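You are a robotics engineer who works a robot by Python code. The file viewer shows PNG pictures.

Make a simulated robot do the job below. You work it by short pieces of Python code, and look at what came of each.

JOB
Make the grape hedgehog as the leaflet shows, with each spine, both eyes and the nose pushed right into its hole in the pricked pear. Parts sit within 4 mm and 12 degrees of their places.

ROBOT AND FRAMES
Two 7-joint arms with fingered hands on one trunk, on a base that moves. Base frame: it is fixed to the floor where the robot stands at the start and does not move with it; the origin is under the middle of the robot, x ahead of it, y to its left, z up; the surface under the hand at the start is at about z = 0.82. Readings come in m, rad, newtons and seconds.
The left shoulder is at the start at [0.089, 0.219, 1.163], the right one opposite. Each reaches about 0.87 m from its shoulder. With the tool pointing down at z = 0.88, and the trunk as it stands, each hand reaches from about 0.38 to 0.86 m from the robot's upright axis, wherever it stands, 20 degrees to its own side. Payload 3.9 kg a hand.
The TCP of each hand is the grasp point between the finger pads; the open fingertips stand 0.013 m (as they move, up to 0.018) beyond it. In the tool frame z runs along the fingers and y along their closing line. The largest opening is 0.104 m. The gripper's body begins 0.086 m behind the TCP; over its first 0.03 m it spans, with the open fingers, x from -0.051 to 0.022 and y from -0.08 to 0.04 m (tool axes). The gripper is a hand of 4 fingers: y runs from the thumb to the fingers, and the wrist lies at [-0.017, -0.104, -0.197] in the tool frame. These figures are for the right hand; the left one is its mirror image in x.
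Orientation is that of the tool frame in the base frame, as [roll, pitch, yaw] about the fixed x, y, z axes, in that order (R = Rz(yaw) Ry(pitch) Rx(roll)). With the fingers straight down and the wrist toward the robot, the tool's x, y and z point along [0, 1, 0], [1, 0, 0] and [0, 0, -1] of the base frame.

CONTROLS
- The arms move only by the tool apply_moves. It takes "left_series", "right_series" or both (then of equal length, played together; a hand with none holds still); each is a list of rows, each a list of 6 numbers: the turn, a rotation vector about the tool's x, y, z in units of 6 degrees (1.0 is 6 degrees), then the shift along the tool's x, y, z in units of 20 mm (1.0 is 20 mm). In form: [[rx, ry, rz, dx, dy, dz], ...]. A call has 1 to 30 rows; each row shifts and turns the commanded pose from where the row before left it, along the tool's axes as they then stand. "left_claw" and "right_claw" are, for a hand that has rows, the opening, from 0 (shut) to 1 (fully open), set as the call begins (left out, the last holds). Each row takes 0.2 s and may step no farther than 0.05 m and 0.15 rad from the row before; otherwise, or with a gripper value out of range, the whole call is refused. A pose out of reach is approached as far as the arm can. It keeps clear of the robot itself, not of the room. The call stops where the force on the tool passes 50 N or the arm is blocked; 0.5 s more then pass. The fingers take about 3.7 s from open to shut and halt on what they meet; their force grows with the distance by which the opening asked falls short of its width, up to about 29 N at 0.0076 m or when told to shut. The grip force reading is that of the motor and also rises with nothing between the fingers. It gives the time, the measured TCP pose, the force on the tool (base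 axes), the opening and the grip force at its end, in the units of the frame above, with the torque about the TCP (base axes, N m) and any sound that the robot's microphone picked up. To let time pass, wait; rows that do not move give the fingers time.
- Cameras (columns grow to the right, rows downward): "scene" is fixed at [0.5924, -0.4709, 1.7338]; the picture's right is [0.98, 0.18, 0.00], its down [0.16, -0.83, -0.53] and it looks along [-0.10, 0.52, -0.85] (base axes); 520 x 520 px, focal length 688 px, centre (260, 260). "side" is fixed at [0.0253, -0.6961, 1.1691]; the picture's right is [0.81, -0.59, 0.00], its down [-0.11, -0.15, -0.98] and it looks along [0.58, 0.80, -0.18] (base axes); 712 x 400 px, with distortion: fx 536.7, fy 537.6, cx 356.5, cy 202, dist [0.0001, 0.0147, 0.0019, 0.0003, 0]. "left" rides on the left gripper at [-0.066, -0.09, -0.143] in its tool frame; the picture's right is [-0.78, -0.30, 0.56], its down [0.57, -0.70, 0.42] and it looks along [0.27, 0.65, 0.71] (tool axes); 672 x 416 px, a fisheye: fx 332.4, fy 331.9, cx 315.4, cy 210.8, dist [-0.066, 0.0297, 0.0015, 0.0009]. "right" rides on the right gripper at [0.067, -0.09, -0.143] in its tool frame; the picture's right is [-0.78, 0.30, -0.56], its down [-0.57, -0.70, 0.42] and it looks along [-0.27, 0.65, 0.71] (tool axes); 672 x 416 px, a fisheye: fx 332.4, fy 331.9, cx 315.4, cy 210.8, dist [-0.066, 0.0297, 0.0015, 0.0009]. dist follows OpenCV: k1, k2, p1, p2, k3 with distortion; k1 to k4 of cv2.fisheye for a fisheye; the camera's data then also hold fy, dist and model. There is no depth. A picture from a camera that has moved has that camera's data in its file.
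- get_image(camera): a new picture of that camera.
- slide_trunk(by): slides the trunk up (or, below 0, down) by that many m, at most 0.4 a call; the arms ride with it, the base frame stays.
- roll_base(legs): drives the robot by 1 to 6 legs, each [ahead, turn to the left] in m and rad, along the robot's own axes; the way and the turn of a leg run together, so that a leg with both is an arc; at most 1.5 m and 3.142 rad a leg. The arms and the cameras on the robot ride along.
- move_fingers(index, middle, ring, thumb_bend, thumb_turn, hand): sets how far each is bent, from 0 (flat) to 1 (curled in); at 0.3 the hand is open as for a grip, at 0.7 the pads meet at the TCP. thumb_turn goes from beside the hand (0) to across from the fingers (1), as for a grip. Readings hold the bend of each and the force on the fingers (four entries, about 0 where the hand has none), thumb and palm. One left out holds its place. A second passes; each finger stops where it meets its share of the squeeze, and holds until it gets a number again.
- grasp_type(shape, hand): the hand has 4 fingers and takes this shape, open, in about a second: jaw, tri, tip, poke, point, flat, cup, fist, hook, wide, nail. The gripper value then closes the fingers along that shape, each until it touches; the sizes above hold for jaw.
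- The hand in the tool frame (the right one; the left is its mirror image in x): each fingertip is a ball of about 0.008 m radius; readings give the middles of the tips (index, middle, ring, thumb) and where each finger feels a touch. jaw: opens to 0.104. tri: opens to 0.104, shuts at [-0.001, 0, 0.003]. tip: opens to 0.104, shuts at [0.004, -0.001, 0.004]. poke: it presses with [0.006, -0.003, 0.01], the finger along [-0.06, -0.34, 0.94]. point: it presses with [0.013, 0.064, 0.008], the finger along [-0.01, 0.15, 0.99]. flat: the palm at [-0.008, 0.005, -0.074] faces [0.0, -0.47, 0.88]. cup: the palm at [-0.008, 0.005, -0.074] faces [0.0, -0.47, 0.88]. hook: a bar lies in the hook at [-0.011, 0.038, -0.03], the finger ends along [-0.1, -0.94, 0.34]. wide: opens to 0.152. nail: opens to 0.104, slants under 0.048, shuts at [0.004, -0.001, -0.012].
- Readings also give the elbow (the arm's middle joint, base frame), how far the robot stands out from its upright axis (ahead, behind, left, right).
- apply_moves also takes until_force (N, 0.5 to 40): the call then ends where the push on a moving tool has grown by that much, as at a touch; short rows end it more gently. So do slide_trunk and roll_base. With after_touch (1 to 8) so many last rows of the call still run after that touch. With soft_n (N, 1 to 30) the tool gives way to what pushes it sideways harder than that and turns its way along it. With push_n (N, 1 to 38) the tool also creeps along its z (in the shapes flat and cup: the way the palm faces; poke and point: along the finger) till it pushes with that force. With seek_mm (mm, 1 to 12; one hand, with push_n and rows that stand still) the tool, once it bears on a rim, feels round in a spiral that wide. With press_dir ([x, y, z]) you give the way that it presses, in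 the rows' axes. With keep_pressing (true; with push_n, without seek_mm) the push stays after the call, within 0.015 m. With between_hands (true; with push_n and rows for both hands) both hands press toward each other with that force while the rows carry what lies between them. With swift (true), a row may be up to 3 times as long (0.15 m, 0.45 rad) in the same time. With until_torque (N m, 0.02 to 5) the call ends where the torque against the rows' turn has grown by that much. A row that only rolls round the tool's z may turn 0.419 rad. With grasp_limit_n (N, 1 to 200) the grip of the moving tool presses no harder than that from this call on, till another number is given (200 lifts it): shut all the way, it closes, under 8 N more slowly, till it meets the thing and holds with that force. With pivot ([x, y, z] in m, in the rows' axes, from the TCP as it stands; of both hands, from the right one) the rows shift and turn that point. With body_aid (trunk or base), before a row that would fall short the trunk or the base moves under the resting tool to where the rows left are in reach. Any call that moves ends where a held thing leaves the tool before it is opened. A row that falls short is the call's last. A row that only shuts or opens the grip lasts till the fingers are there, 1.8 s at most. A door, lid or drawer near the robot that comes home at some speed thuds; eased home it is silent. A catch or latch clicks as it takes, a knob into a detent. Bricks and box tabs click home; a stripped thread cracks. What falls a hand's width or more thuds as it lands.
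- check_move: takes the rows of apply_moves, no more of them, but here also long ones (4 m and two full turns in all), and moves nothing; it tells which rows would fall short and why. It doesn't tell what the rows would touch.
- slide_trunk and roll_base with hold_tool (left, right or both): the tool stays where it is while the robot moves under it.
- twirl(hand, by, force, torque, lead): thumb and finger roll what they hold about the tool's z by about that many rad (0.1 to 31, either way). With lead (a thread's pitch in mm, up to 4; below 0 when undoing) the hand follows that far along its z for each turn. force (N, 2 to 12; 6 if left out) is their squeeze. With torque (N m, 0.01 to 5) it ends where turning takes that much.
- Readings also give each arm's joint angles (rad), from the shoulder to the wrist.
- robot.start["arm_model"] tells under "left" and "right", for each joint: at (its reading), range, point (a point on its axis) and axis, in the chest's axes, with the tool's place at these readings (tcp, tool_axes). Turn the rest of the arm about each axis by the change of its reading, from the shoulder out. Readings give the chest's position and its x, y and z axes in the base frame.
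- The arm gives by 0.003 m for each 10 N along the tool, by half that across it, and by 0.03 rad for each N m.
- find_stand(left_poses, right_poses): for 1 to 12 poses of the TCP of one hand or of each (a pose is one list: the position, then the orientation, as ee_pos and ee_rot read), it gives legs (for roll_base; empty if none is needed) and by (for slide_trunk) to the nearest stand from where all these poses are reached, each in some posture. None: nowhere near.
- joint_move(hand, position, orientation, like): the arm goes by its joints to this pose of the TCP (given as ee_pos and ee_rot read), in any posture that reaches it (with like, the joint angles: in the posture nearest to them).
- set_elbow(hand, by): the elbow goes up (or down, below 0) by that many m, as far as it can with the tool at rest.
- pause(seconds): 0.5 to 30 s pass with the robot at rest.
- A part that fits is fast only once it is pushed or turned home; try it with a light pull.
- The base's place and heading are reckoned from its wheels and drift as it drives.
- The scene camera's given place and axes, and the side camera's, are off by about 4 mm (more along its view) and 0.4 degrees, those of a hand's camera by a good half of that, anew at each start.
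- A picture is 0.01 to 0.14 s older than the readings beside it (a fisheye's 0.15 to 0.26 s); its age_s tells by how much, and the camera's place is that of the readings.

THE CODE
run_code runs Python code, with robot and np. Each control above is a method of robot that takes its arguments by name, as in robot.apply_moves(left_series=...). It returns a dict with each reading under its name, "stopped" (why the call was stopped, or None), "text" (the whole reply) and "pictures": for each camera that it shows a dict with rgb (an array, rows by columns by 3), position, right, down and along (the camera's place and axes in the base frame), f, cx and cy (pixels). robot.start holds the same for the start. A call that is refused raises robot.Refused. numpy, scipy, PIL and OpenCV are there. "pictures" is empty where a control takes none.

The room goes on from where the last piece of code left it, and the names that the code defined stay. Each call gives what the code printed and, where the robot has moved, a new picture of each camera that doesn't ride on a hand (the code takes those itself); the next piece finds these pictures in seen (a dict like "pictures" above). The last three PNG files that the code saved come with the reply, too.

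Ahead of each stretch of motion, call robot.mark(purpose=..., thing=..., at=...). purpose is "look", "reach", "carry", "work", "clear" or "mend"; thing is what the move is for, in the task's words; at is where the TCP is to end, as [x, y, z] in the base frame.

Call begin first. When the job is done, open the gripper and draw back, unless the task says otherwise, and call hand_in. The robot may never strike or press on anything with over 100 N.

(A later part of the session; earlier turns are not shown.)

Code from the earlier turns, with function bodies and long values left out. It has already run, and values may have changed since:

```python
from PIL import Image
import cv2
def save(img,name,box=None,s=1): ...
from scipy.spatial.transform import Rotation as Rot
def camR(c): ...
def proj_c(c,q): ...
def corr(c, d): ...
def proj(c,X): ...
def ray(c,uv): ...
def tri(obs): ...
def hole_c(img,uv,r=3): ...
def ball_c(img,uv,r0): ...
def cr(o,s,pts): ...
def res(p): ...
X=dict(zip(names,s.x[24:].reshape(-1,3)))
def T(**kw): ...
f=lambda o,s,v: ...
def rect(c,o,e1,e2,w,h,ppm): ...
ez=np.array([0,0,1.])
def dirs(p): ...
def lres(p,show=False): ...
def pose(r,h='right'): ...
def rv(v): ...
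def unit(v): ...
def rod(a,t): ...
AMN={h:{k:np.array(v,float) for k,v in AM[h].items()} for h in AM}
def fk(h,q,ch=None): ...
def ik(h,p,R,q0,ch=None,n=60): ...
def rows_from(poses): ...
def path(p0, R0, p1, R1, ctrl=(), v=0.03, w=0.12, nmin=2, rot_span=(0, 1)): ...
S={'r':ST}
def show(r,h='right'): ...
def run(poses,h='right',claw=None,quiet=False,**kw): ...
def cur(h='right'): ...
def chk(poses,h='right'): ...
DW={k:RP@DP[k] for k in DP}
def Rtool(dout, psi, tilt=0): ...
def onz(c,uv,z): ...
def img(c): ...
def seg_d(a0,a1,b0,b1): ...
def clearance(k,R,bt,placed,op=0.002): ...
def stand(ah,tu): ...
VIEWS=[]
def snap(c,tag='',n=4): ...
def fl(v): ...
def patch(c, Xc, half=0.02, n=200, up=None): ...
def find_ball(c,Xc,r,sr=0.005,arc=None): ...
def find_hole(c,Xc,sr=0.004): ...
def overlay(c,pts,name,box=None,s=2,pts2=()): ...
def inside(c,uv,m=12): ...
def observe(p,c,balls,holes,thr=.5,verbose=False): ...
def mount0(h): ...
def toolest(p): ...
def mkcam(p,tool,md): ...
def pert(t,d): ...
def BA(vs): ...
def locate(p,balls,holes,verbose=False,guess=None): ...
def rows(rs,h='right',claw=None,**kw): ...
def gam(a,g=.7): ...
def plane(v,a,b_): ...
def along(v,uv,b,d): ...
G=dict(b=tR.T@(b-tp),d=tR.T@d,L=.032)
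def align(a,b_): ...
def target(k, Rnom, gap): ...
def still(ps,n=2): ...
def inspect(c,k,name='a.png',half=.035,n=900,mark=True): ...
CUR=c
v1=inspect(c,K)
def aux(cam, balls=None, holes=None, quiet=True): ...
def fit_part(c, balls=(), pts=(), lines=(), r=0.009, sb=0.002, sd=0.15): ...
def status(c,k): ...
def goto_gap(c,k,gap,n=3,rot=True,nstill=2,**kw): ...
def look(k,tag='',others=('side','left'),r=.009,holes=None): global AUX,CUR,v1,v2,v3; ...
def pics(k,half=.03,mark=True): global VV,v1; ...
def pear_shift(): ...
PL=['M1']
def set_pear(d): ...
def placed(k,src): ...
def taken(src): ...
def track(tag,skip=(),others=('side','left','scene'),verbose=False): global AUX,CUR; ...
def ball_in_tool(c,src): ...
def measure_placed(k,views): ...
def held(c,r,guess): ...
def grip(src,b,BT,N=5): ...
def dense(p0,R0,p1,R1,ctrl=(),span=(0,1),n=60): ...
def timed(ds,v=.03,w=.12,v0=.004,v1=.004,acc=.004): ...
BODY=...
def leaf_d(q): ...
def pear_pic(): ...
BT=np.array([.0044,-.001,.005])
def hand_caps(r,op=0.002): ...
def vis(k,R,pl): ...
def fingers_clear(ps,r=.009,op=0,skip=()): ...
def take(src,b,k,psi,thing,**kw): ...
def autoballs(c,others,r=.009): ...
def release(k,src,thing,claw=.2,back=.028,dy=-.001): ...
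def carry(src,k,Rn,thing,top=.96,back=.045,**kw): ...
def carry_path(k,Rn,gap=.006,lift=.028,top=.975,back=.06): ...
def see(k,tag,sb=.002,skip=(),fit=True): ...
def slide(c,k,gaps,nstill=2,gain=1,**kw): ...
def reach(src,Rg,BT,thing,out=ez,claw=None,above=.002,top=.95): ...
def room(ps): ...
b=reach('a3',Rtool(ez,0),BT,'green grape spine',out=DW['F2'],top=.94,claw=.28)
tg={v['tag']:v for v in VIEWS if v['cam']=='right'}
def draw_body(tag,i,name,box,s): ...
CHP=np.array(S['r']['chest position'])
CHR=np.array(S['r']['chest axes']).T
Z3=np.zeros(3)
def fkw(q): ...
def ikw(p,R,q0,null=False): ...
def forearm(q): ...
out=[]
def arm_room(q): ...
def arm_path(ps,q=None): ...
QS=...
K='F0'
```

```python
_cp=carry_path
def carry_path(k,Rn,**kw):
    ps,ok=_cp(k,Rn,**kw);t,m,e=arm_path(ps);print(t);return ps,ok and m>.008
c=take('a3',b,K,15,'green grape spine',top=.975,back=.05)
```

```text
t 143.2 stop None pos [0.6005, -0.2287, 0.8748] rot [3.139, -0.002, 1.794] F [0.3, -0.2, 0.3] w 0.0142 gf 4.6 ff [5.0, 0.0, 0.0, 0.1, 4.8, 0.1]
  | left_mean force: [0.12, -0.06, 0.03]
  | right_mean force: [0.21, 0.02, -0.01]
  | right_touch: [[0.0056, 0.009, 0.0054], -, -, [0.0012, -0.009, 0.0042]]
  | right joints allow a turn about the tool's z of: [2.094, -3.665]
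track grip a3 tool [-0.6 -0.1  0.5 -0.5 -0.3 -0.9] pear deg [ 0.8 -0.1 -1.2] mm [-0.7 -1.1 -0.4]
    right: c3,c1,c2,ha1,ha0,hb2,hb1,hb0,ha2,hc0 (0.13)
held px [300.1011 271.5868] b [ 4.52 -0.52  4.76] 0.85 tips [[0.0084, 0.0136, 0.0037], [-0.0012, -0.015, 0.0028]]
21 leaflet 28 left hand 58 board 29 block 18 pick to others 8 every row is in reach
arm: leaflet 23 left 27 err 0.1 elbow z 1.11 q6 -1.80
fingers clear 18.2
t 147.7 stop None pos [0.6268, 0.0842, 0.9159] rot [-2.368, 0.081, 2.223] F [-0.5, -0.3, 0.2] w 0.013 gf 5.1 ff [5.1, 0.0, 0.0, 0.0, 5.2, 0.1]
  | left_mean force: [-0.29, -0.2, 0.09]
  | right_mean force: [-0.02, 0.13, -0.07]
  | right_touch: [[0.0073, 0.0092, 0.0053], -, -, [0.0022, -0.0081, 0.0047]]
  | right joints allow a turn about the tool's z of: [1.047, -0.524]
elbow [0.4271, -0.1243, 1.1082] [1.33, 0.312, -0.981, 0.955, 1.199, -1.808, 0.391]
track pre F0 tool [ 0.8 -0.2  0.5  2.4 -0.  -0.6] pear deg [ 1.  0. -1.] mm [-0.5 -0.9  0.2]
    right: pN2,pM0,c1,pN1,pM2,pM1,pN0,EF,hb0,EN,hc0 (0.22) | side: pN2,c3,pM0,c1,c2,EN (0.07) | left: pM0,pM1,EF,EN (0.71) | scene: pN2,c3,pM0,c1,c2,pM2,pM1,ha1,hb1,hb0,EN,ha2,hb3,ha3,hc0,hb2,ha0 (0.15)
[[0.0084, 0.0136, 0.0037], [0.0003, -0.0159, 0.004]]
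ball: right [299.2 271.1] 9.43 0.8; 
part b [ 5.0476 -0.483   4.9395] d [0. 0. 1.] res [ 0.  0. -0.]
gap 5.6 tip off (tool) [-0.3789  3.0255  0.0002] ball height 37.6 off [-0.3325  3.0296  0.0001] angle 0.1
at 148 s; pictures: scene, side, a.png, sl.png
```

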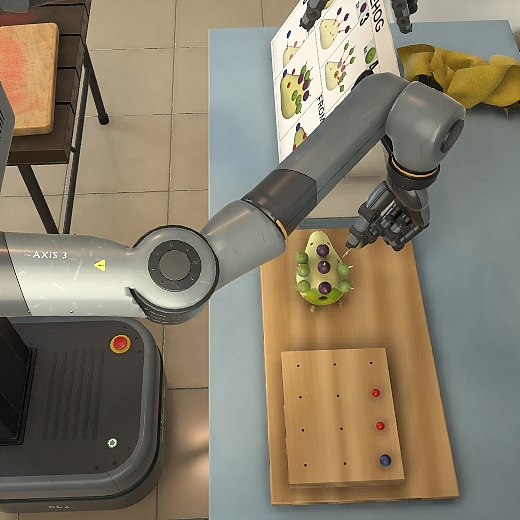

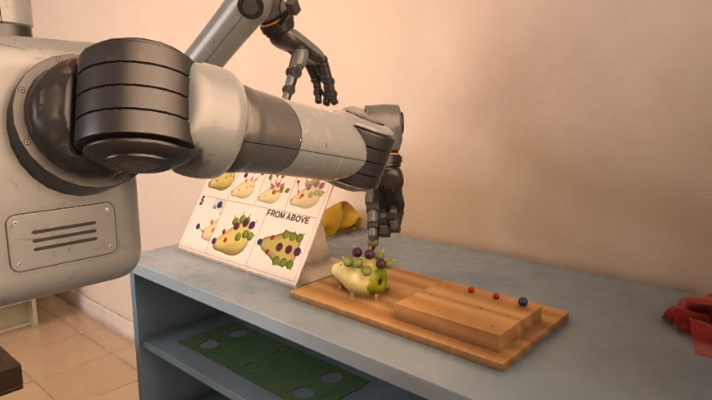

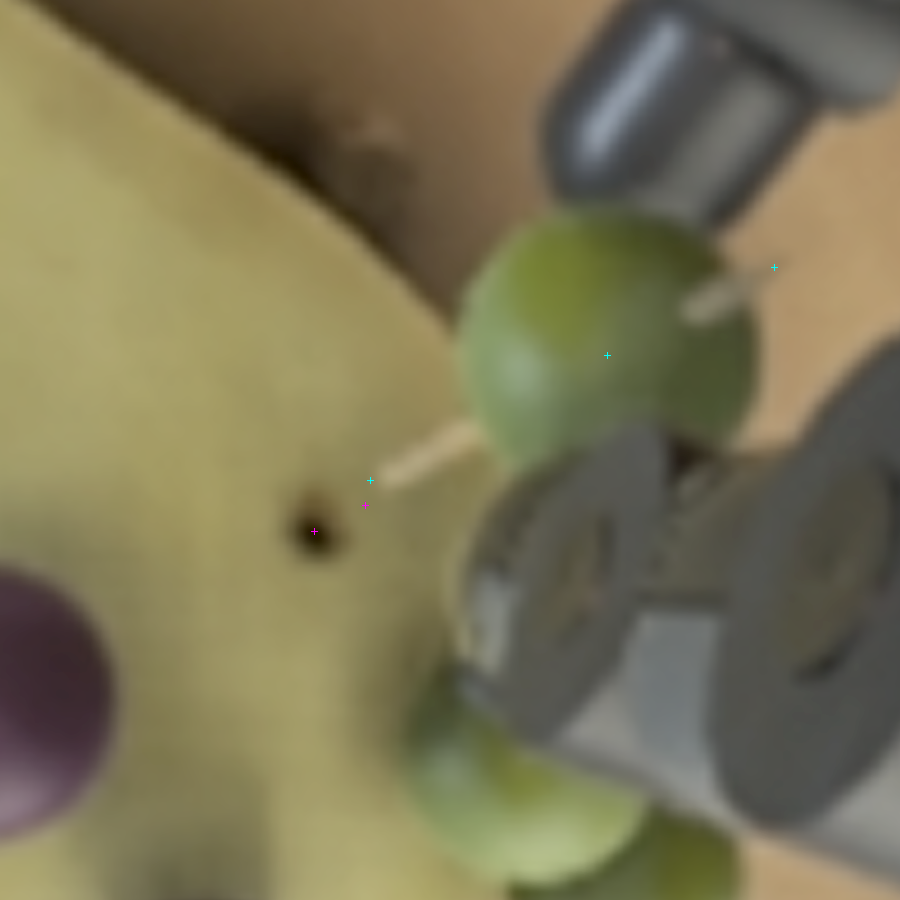

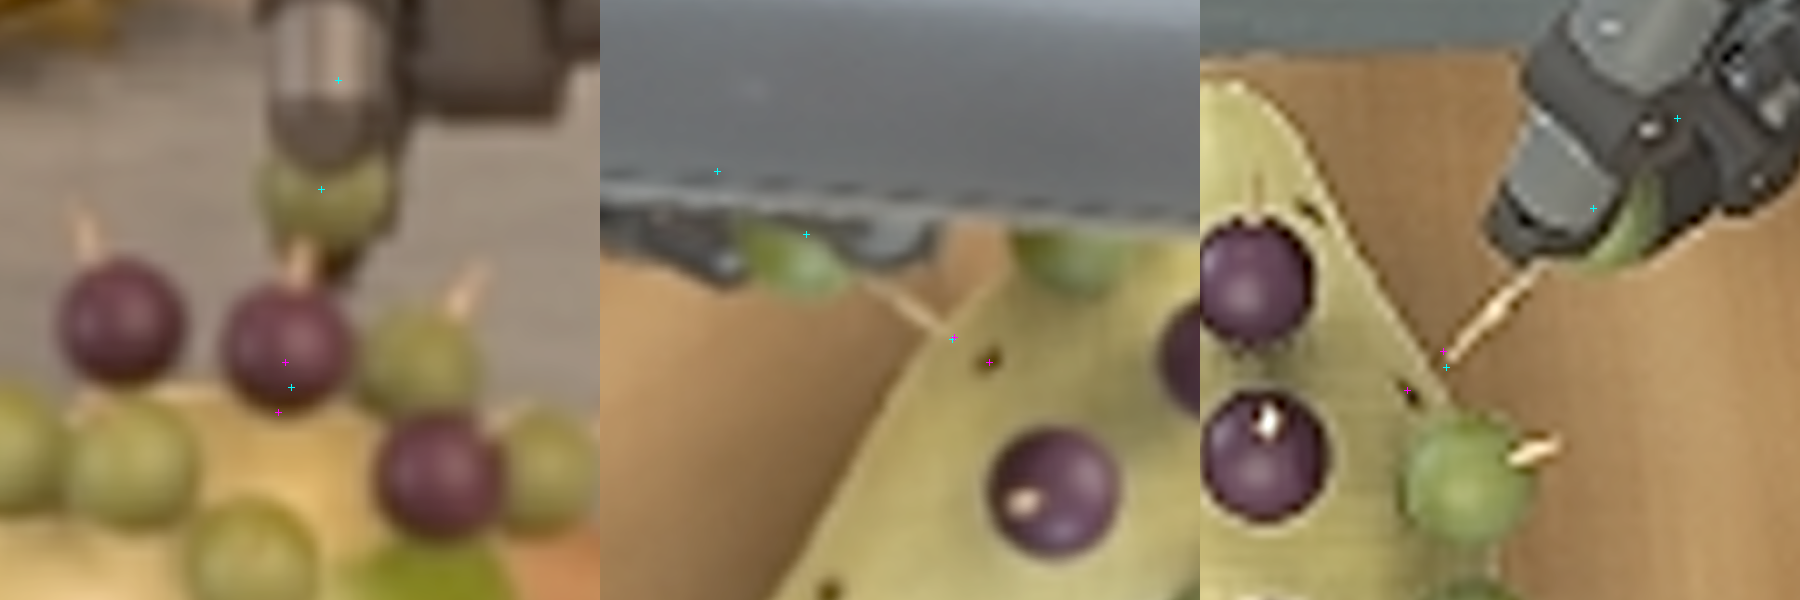

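```python
fit_part(c,[(v1,(607,356),.25)],[],[(v1,(395,474),.3),(v1,(460,437),.3),(v1,(720,300),.5),(VV[1],(335,327),.5),(VV[2],(255,354),.5),(VV[2],(320,285),.5)],sb=.001,sd=.04);status(c,K)
robot.mark(purpose='work',thing='green grape spine',at=fl(target(K,c['T'][1],-.0225)[0]))
r=goto_gap(c,K,0.0005,n=3,rot=False);c=see(K,'mouth ',fit=False)
```

```text
part b [ 5.0231 -0.6788  4.8385] d [ 0.0011 -0.0146  0.9999] res [ 0.3  0.   0.  -0.4 -0.  -0.4  0.4  0.   0. ]
gap 5.7 tip off (tool) [-0.3676  2.363   0.0002] ball height 37.7 off [-0.3569  2.8339  0.0001] angle 0.8
t 148.8 stop None pos [0.6237, 0.0822, 0.9134] rot [-2.368, 0.08, 2.221] F [0.5, -0.2, 0.2] w 0.0131 gf 5.3 ff [4.9, 0.0, 0.1, 0.0, 4.7, 0.0]
  | left_mean force: [-0.05, 0.45, 0.09]
  | right_mean force: [-0.31, -0.24, -0.1]
  | right_touch: [[0.0066, 0.0089, 0.005], -, -, [0.0005, -0.0086, 0.0044]]
  | right joints allow a turn about the tool's z of: [1.047, -0.524]
track mouth F0 tool [ 1.2 -0.1  1.9  0.8  0.7 -0.5] pear deg [ 0.9  0.1 -1.1] mm [-0.4 -0.9  0.1]
    right: pN2,pM0,c1,pN1,pM2,pM1,pN0,EF,hb0,EN,hc0 (0.22) | side: pN2,c3,pM0,c1,c2,EN (0.06) | left: pM0,pN1,pM1,EF,EN (0.77) | scene: pN2,c3,pM0,c1,c2,pM2,pM1,ha1,hb1,hb0,EN,ha2,hb3,ha3,hc0,hb2,ha0 (0.15)
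[[0.0084, 0.0136, 0.0037], [-0.0009, -0.0151, 0.003]]
ball: right [300.1 271.5] 9.43 0.8; 
gap 0.9 tip off (tool) [ 0.3534 -0.0773 -0.0012] ball height 32.9 off [ 0.4186  0.3696 -0.0011] angle 0.8
at 149 s; pictures: scene, side, a.png, sl.png
```

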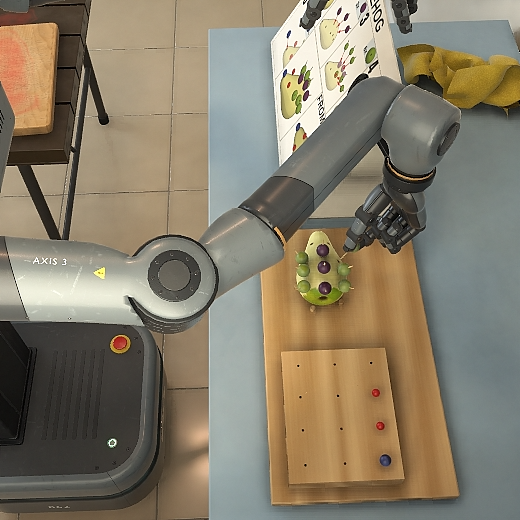

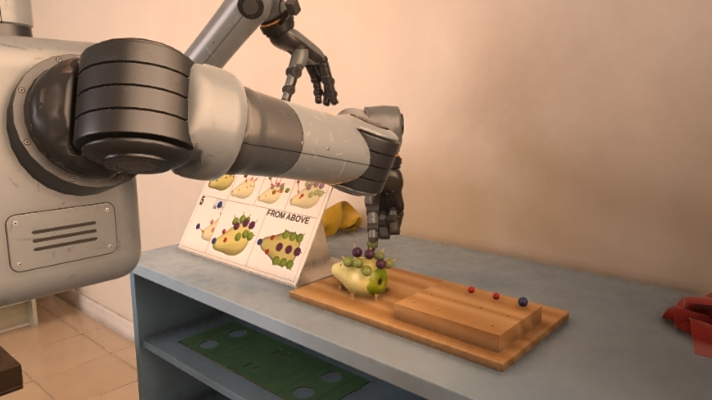

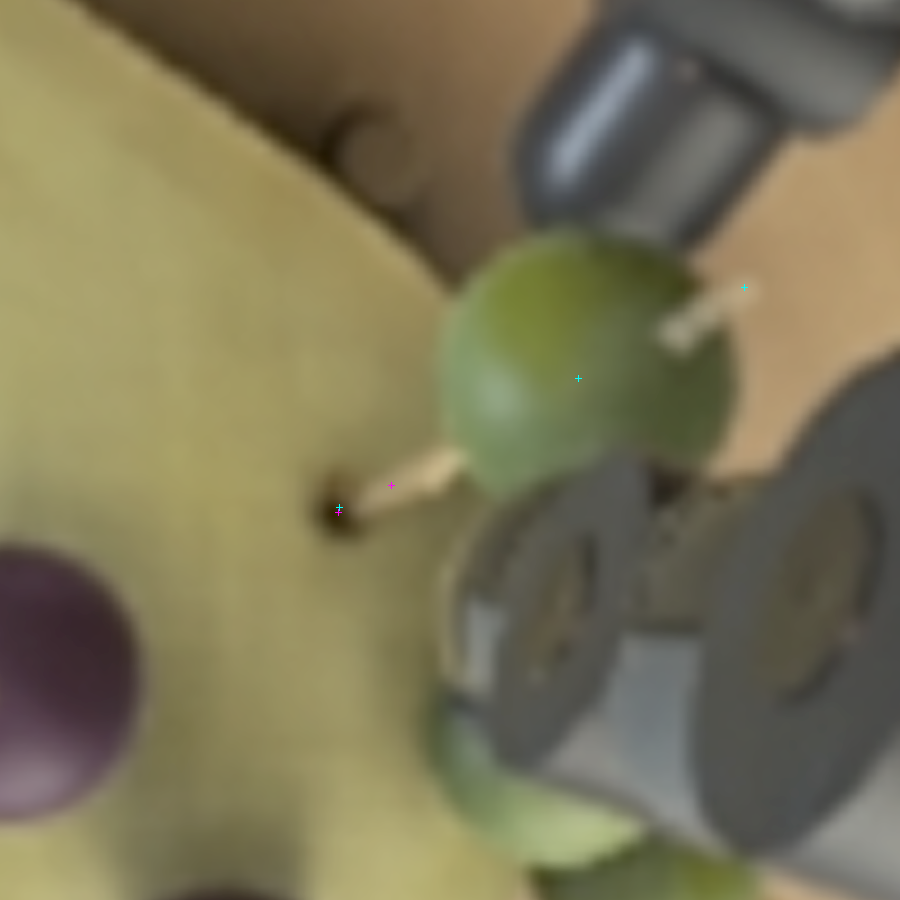

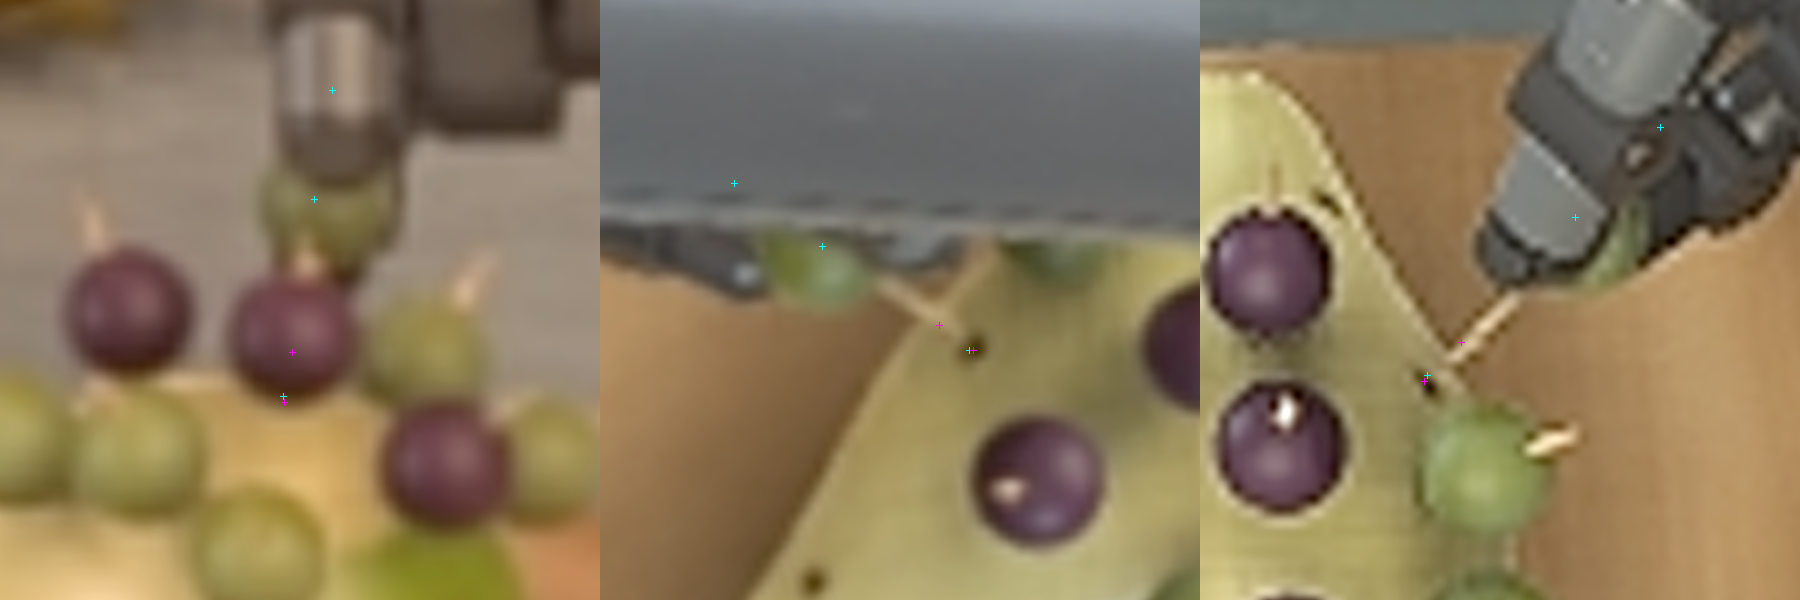

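```python
G['b']=G['b']+np.array([-.0005,0,0])
r=slide(c,K,[-1.5,-5,-9,-13,-17,-20,-22,-23,-23.7],until_force=2.5)
c=see(K,'home ',sb=.001)
```

```text
t 151.4 stop None pos [0.61, 0.0712, 0.8973] rot [-2.368, 0.08, 2.221] F [0.7, 0.7, 0.6] w 0.0137 gf 5.1 ff [5.4, 0.0, 0.1, 0.1, 5.4, 0.1]
  | left_mean force: [0.11, 0.16, -0.14]
  | right_mean force: [0.49, -0.04, 0.17]
  | right_touch: [[0.0062, 0.0089, 0.0052], -, -, [0.0024, -0.0085, 0.0041]]
  | right joints allow a turn about the tool's z of: [1.222, -0.698]
track home F0 tool [ 1.7 -0.5  0.7  1.   0.5 -1.4] pear deg [ 1.2  0.  -0.5] mm [-0.7 -1.5  0. ]
    right: pN2,pM0,c1,pN1,pM2,pM1,pN0,EF,hb0,EN,hc0 (0.25) | side: pN2,c3,pM0,c1,c2,pM2,EN (0.10) | left: pM0,pN1,c2,pN0,EF,EN (0.77) | scene: c3,pM0,c1,pN1,c2,pM2,pM1,ha1,hb1,hb0,EN,ha2,hb3,ha3,hc0,hb2,ha0 (0.16)
[[0.0084, 0.0136, 0.0037], [-0.0005, -0.0145, 0.0032]]
ball: right [300.1 270.9] 9.38 0.9; side [-0.1 -0.5] 0.52; 
part b [ 4.9071 -0.5459  4.1643] d [ 0.0011 -0.0146  0.9999] res [ 0.1  0.  -0.   0.3 -0.3 -0.2]
gap -22.5 tip off (tool) [ 0.6398 -0.109   0.0053] ball height 9.5 off [0.3656 0.5009 0.0005] angle 1.2
at 152 s; pictures: scene, side, a.png, sl.png
```

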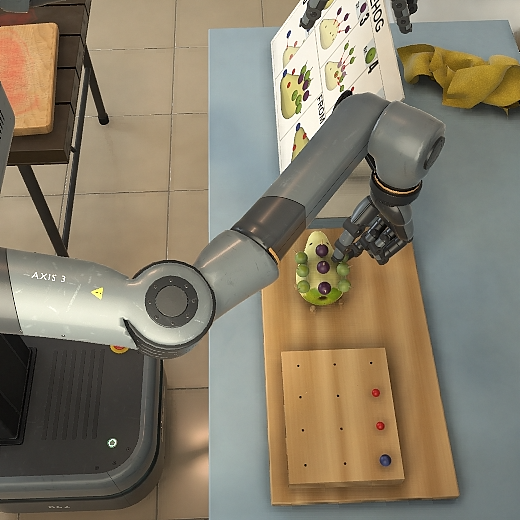

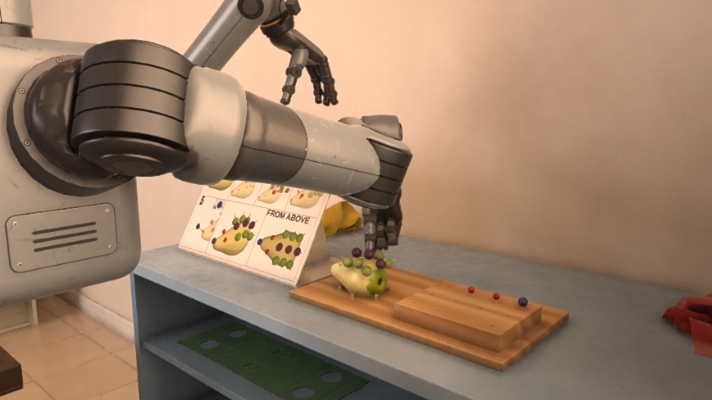

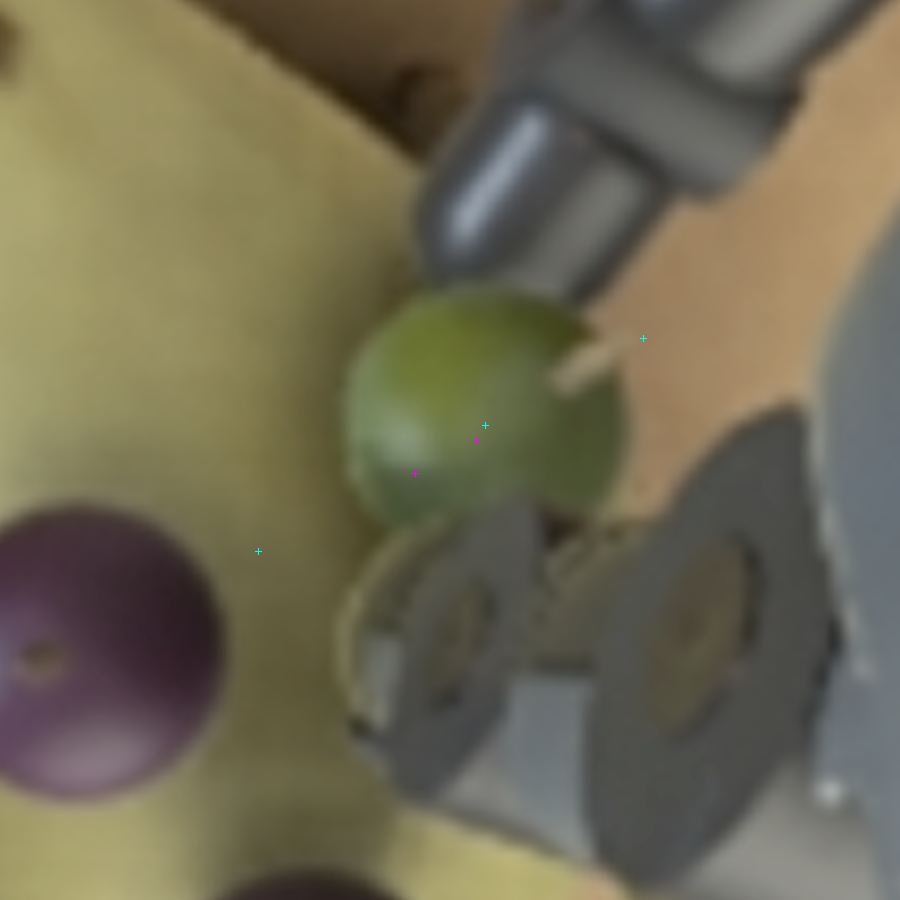

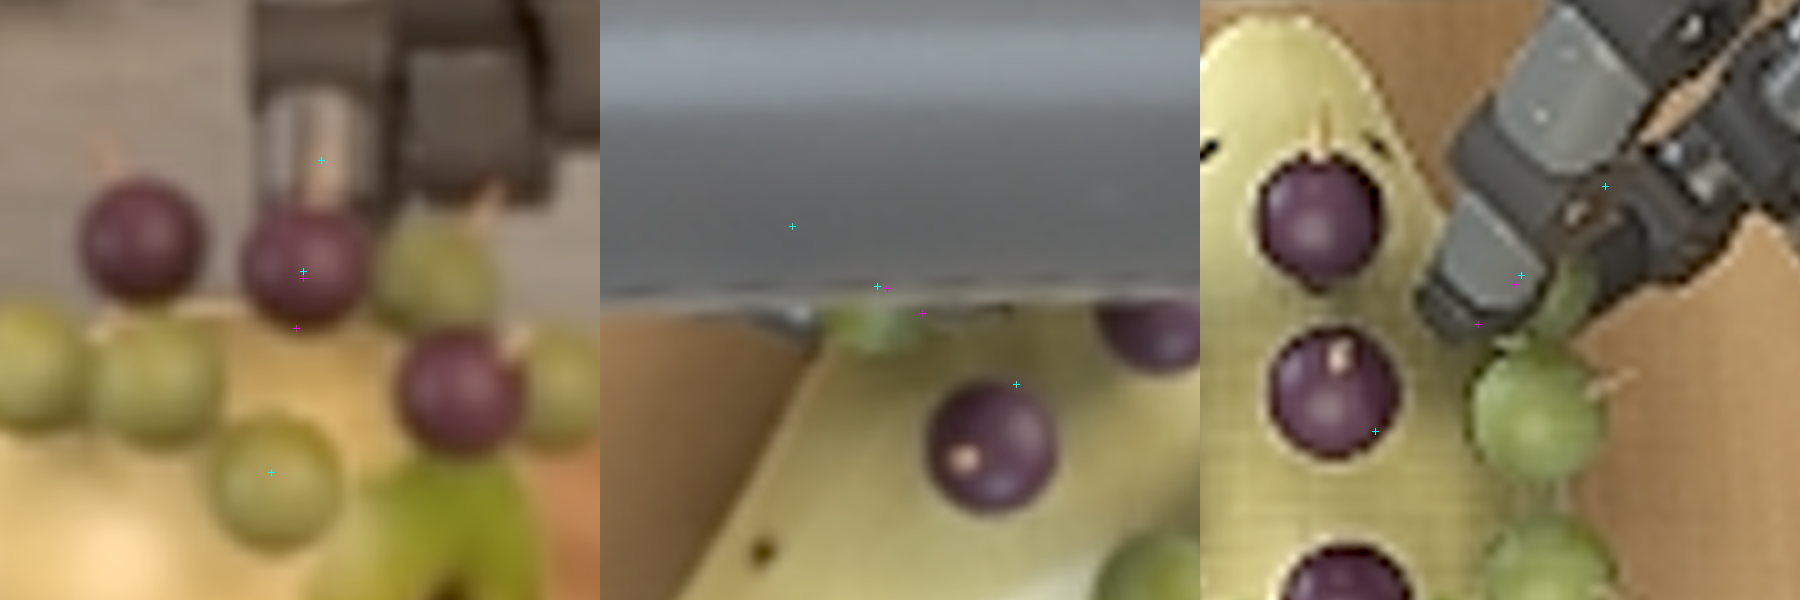

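```python
Gsave=dict(G);PL.append('F0');X['pF0']=X['F0']+DW['F0']*.0095
_hc=hand_caps
def hand_caps(r,op=0.002):
    A=np.array
    return _hc(r,op)+[(A([-.036,.033,-.03]),A([-.036,.03,-.08]),.012),(A([-.033,.004,-.036]),A([-.03,-.006,-.056]),.01),(A([0,-.021,-.014]),A([0,-.04,-.05]),.013)]
q1=S['r']['right_joint angles']
G.update(b=np.array([.004,-.001,.0075]),d=np.array([0,0,1.]),L=.018)
for k in ['EF','EN']:
    for psi in(0,15,30,45): 
        t=[target(k,Rtool(DW[k],psi),g) for g in(.015,.006,-.013)];print(k,psi,round(1000*fingers_clear(t,.005,.004),1),room(t)[0],arm_path(t,q1)[0])
k='NO'
for tilt in (20,30,40):
    G.update(b=np.array([.004,-.001,.005]),d=rv([0,-np.radians(tilt),0])@ez,L=.021)
    for psi in(-45,-30,-15,0,15,30,45): 
        t=[target(k,Rtool(DW[k],psi,tilt),g) for g in(.006,-.014)];print(k,tilt,psi,round(1000*fingers_clear(t,.007,.004),1),room(t)[0],arm_path(t,QS[1])[0])
PL.remove('F0');G.update(Gsave)
```

```text
EF 0 4.0 leaflet 23 left hand 37 board 31 block 126 arm: leaflet 39 left 41 err 0.0 elbow z 1.08 q6 -1.80
EF 15 7.8 leaflet 39 left hand 60 board 31 block 131 arm: leaflet 43 left 48 err 0.0 elbow z 1.07 q6 -1.72
EF 30 6.2 leaflet 51 left hand 83 board 32 block 134 arm: leaflet 46 left 56 err 0.0 elbow z 1.07 q6 -1.67
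EF 45 5.2 leaflet 50 left hand 101 board 34 block 139 arm: leaflet 50 left 65 err 0.0 elbow z 1.07 q6 -1.66
EN 0 5.9 leaflet 57 left hand 186 board 29 block 133 arm: leaflet 177 left 295 err 0.0 elbow z 1.00 q6 -1.67
EN 15 10.6 leaflet 47 left hand 186 board 31 block 138 arm: leaflet 187 left 295 err 0.0 elbow z 1.01 q6 -1.47
EN 30 7.8 leaflet 39 left hand 187 board 33 block 138 arm: leaflet 197 left 291 err 0.1 elbow z 1.01 q6 -1.28
EN 45 3.3 leaflet 34 left hand 179 board 36 block 131 arm: leaflet 206 left 282 err 0.0 elbow z 1.02 q6 -1.11
NO 20 -45 23.9 leaflet -1 left hand 162 board 20 block 179 arm: leaflet 87 left 212 err 60.6 elbow z 0.94 q6 -1.99
NO 20 -30 22.3 leaflet -9 left hand 133 board 24 block 179 arm: leaflet 134 left 157 err 34.6 elbow z 1.12 q6 -1.99
NO 20 -15 28.5 leaflet -15 left hand 101 board 28 block 180 arm: leaflet 133 left 165 err 3.0 elbow z 1.05 q6 -1.98
NO 20 0 35.1 leaflet -12 left hand 69 board 29 block 181 arm: leaflet 134 left 137 err 0.0 elbow z 1.06 q6 -1.87
NO 20 15 39.5 leaflet -5 left hand 38 board 25 block 182 arm: leaflet 128 left 104 err 0.0 elbow z 1.08 q6 -1.76
NO 20 30 44.0 leaflet -16 left hand 15 board 22 block 184 arm: leaflet 114 left 71 err 0.0 elbow z 1.09 q6 -1.68
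NO 20 45 41.5 leaflet -29 left hand 9 board 19 block 187 arm: leaflet 93 left 41 err 0.0 elbow z 1.10 q6 -1.63
NO 30 -45 16.2 leaflet 8 left hand 162 board 20 block 170 arm: leaflet 111 left 230 err 18.7 elbow z 0.94 q6 -1.99
NO 30 -30 13.1 leaflet 4 left hand 129 board 23 block 170 arm: leaflet 139 left 198 err 13.9 elbow z 1.02 q6 -1.99
NO 30 -15 20.5 leaflet -8 left hand 95 board 27 block 171 arm: leaflet 145 left 164 err 0.0 elbow z 1.04 q6 -1.89
NO 30 0 25.6 leaflet -16 left hand 61 board 30 block 172 arm: leaflet 141 left 128 err 0.0 elbow z 1.06 q6 -1.77
NO 30 15 31.3 leaflet -6 left hand 32 board 26 block 173 arm: leaflet 129 left 92 err 0.0 elbow z 1.07 q6 -1.67
NO 30 30 39.8 leaflet -14 left hand 16 board 23 block 175 arm: leaflet 109 left 55 err 0.0 elbow z 1.09 q6 -1.61
NO 30 45 38.5 leaflet -31 left hand 22 board 20 block 179 arm: leaflet 81 left 25 err 0.0 elbow z 1.10 q6 -1.59
NO 40 -45 9.3 leaflet 12 left hand 170 board 19 block 161 arm: leaflet 133 left 237 err 5.4 elbow z 0.96 q6 -1.98
NO 40 -30 4.5 leaflet 15 left hand 135 board 23 block 160 arm: leaflet 150 left 204 err 0.0 elbow z 1.01 q6 -1.90
NO 40 -15 13.6 leaflet 2 left hand 99 board 27 block 161 arm: leaflet 153 left 168 err 0.1 elbow z 1.03 q6 -1.77
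NO 40 0 16.8 leaflet -8 left hand 67 board 30 block 163 arm: leaflet 147 left 130 err 0.0 elbow z 1.05 q6 -1.65
NO 40 15 24.2 leaflet -5 left hand 43 board 27 block 164 arm: leaflet 132 left 91 err 0.0 elbow z 1.07 q6 -1.56
NO 40 30 30.7 leaflet -6 left hand 35 board 23 block 166 arm: leaflet 106 left 54 err 0.0 elbow z 1.08 q6 -1.53
NO 40 45 35.5 leaflet -16 left hand 45 board 20 block 170 arm: leaflet 70 left 27 err 0.0 elbow z 1.09 q6 -1.55
at 152 s; pictures: none, as the robot has not moved
```

```python
release('F0','a3','green grape spine',dy=0)
BTE=np.array([.004,-.001,.0074])
b=reach('c1',Rtool(ez,15),BTE,'red eye',out=DW['F0']*.5,top=.95,claw=.2,above=.0025)
for k in ['F0','F1','F2']: measure_placed(k,AUX+[CUR])
print(CUR['tips'])
```

```text
release clearance 4.4
t 153.8 stop None pos [0.6241, 0.0835, 0.9173] rot [-2.368, 0.08, 2.221] F [0.1, -0.4, -0.6] w 0.0196 gf 0.0 ff [0.0, 0.1, 0.1, 0.0, 0.1, 0.0]
  | right joints allow a turn about the tool's z of: [1.047, -0.524]
[[0.0077, 0.0175, 0.0042], [-0.0106, -0.0024, -0.0454], [-0.03, -0.0076, -0.0541], [-0.0014, -0.0182, 0.0025]]
16 leaflet 31 left hand 59 board 29 block 18 fingers 15 every row is in reach
t 157.4 stop None pos [0.6782, -0.1187, 0.8759] rot [-3.133, 0.002, 2.051] F [0.6, -0.7, 0.1] w 0.0196 gf 0.1 ff [0.0, 0.0, 0.0, 0.0, 0.0, 0.0]
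  | left_mean force: [0.2, -0.06, -0.04]
  | right_mean force: [-0.03, 0.37, -0.01]
  | right joints allow a turn about the tool's z of: [2.618, -2.443]
elbow [0.3196, -0.4021, 1.0448] [0.532, 1.094, -0.607, 1.883, 0.897, -1.061, 0.513]
track at c1 tool [ 2.  -0.3  1.  -0.1  0.2 -1.1] pear deg [ 1.  -0.  -0.6] mm [-0.8 -1.6 -0.2]
    right: c3,pF1,pM2,pM1,ha1,ha0,hb2,hb1,hb0,hc0 (0.21) | side: c3 (0.02) | left: pF1,pM0,c2,pM2,pM1,pN0,ha0,hb1,EF,hb0,hc0,EN (0.80) | scene: c3,pM0,pN1,c2,pM2,pM1,ha1,hb2,ha2,hb3,ha3,EN (0.19)
ball in tool [4.7  0.57 9.66] map [4.78 0.61 9.66] 0.88
F0 not enough views
F1 ['left', 'scene', 'right'] height 9.4 lateral [ 0.2  1.4 -1.1] res [-0.   0.4 -0.2  0.4  0.2 -0.2]
F2 not enough views
[[ 0.0077  0.0175  0.0042]
 [-0.0106 -0.0024 -0.0454]
 [-0.03   -0.0076 -0.0541]
 [-0.0014 -0.0182  0.0025]]
at 157 s; pictures: scene, side, a.png, pear.png
```

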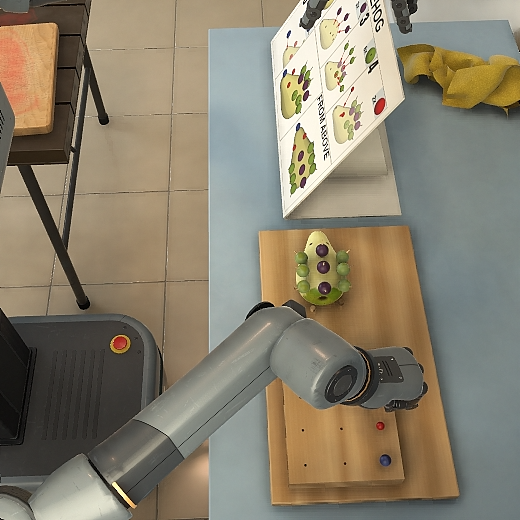

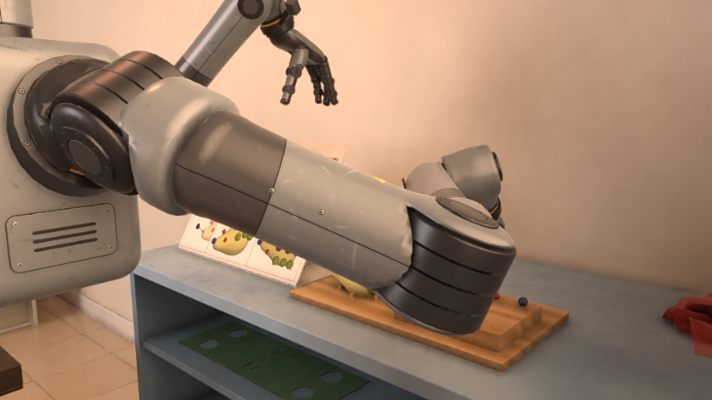

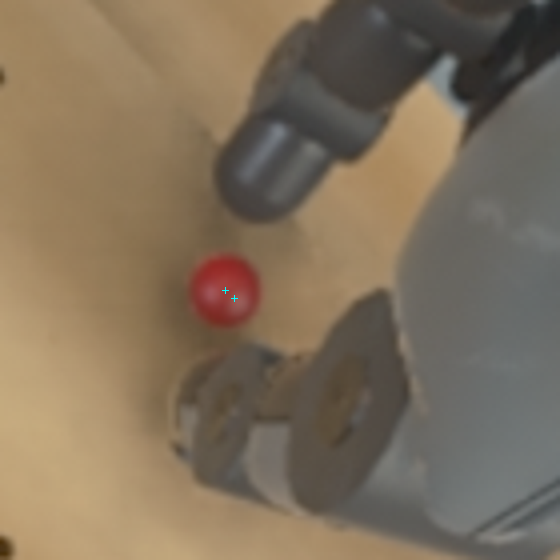

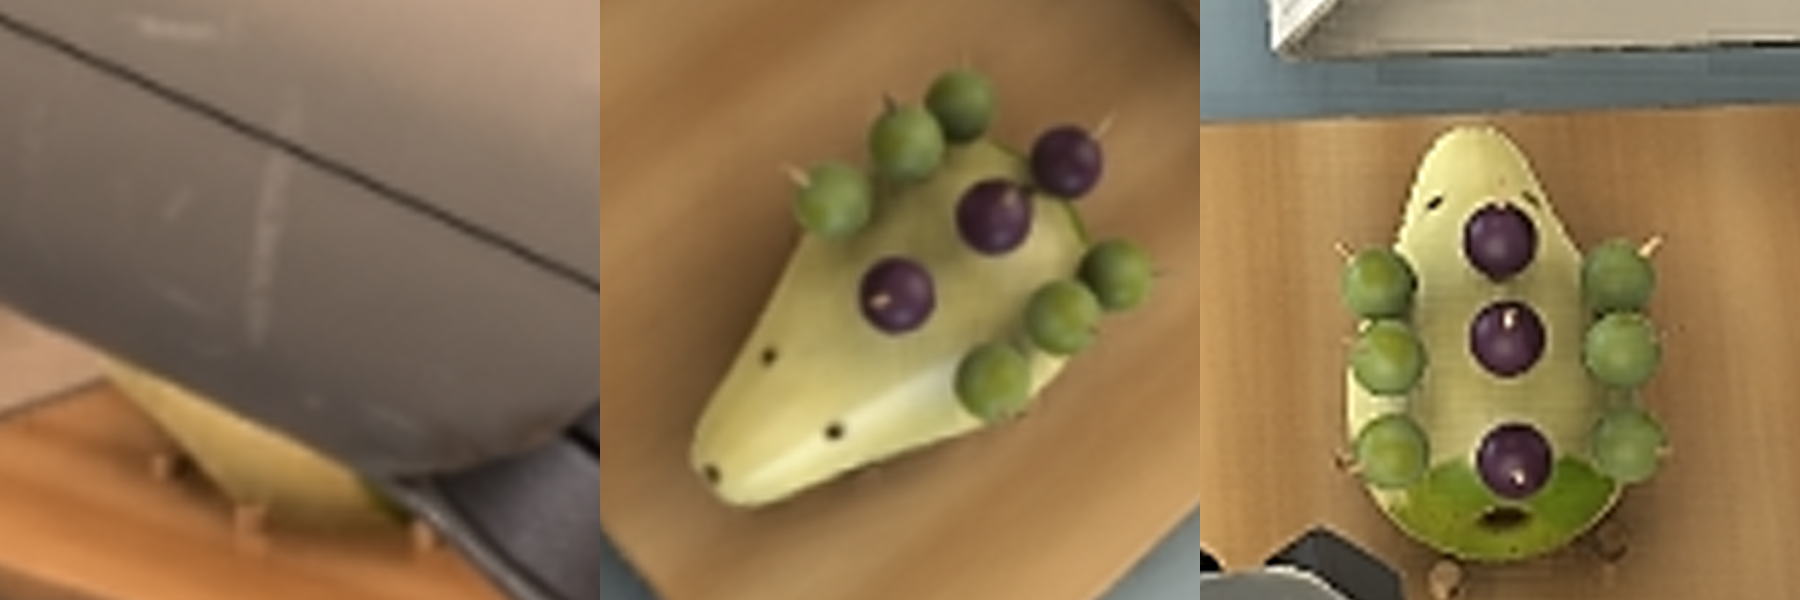

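```python
BTE=np.array([.0038,-.0005,.0068])
r=rows([(b-BTE)*1000*.6,(b-BTE)*1000*.4]+[[0,0,0]]*2,claw=.15)
c=track('low c1',skip=['c1'],others=());b=ball_in_tool(c,'c1');print(c['tips'][[0,3]])
tp,tR=c['T'];overlay(dict(c,rgb=gam(c['rgb'])),proj(c,np.array([X['c1'],tp+tR@BTE])),'a.png',(260,230,350,320),7)
```

```text
t 158.7 stop None pos [0.6787, -0.1161, 0.8736] rot [-3.133, 0.002, 2.051] F [0.3, -0.5, 1.9] w 0.0143 gf 0.1 ff [2.2, 0.0, 0.0, 0.1, 0.0, 0.0]
  | left_mean force: [0.04, 0.32, -0.03]
  | right_mean force: [-0.26, -0.09, 1.23]
  | right_touch: [[0.0123, 0.0137, 0.0128], -, -, -]
  | right joints allow a turn about the tool's z of: [2.618, -2.269]
track low c1 tool [ 1.3  0.1  0.1  0.9 -0.3 -1.2] pear deg [ 0.8  0.  -0.4] mm [-0.5 -1.9 -0. ]
    right: c3,pF1,pM2,pM1,ha0,hb2,hb1,hb0,hc0 (0.15)
ball in tool [ 3.97 -0.71  7.49] map [ 3.98 -0.77  7.53] 0.68
[[ 0.0075  0.0146  0.0037]
 [ 0.0002 -0.0168  0.0026]]
at 159 s; pictures: scene, side, a.png
```

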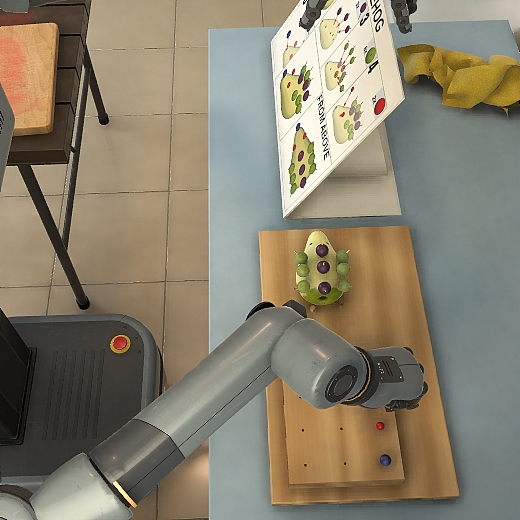

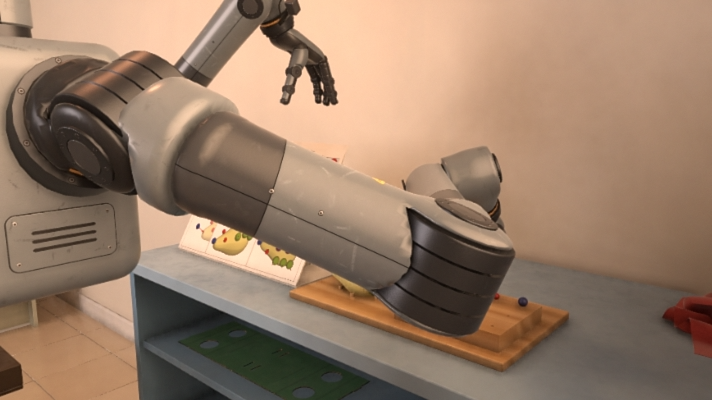

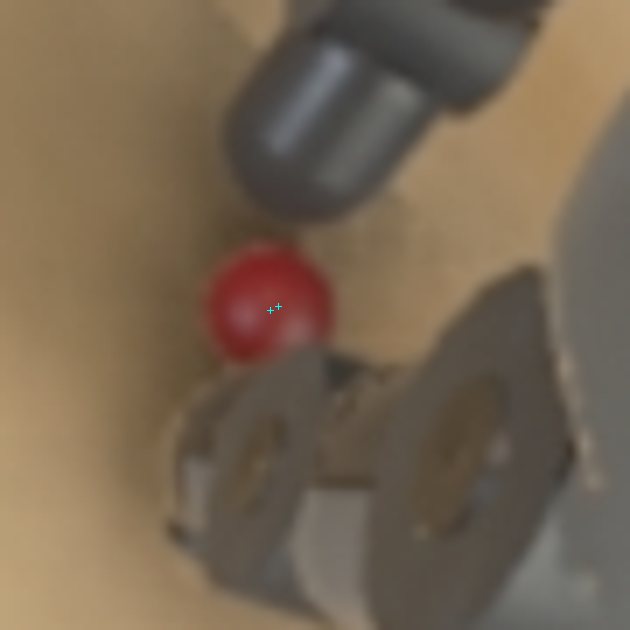

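```python
r=rows([[0,0,0]]*3,claw=0,grasp_limit_n=5)
c=track('grip c1',skip=['c1'],others=());b=held(c,.005,b);i1=gam(c['rgb'])[230:320,260:350]
robot.mark(purpose='carry',thing='red eye',at=fl(X['EN']+DW['EN']*.013))
r=rows([[0,0,-2],[0,0,-3]]+[[0,0,0]]*2)
c=track('lift c1',skip=['c1'],others=());b2=held(c,.005,b);i2=gam(c['rgb'])[230:320,260:350]
save(np.hstack([i1,i2]),'a.png',s=7)
```

```text
t 160.3 stop None pos [0.679, -0.1158, 0.874] rot [-3.135, 0.002, 2.052] F [-0.2, -0.5, 2.3] w 0.0019 gf 4.6 ff [6.6, 0.0, 0.0, 0.0, 4.5, 0.1]
  | left_mean force: [-0.24, 0.03, 0.22]
  | right_mean force: [0.41, -0.07, 2.73]
  | right_touch: [[0.0073, 0.0056, 0.0081], -, -, [0.0022, -0.0055, 0.006]]
  | right joints allow a turn about the tool's z of: [2.618, -2.269]
track grip c1 tool [ 1.   0.3 -0.4  0.8 -0.5 -1.1] pear deg [ 0.7 -0.  -0.3] mm [-0.2 -2.1  0.1]
    right: c3,pF1,pM2,pM1,ha0,hb2,hb1,hb0,hc0 (0.15)
held px [301.6723 277.9192] b [ 1.22 -2.06  7.13] 0.46 tips [[0.0074, 0.0093, 0.0051], [-0.001, -0.0107, 0.0027]]
t 161.2 stop None pos [0.6793, -0.1172, 0.8782] rot [-3.135, 0.001, 2.053] F [0.4, -0.1, 0.6] w 0.0033 gf 5.0 ff [4.6, 0.1, 0.0, 0.1, 4.6, 0.0]
  | left_mean force: [0.35, -0.28, -0.11]
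  | right_mean force: [-0.04, 0.66, -0.3]
  | right_touch: [[0.0048, 0.0037, 0.0068], -, -, [0.0026, -0.005, 0.0061]]
  | right joints allow a turn about the tool's z of: [2.618, -2.269]
track lift c1 tool [ 0.7 -0.3  0.6  0.2 -0.3 -1.3] pear deg [ 0.6 -0.  -0.1] mm [-0.1 -2.3  0.4]
    right: c3,pF1,c2,pM2,pM1,ha0,hb2,hb1,hb0,hc0 (0.17)
held px [307.3242 279.0461] b [-1.6  -1.58  5.58] 0.54 tips [[0.0069, 0.0085, 0.0039], [-0.001, -0.0107, 0.0027]]
at 161 s; pictures: scene, side, a.png
```

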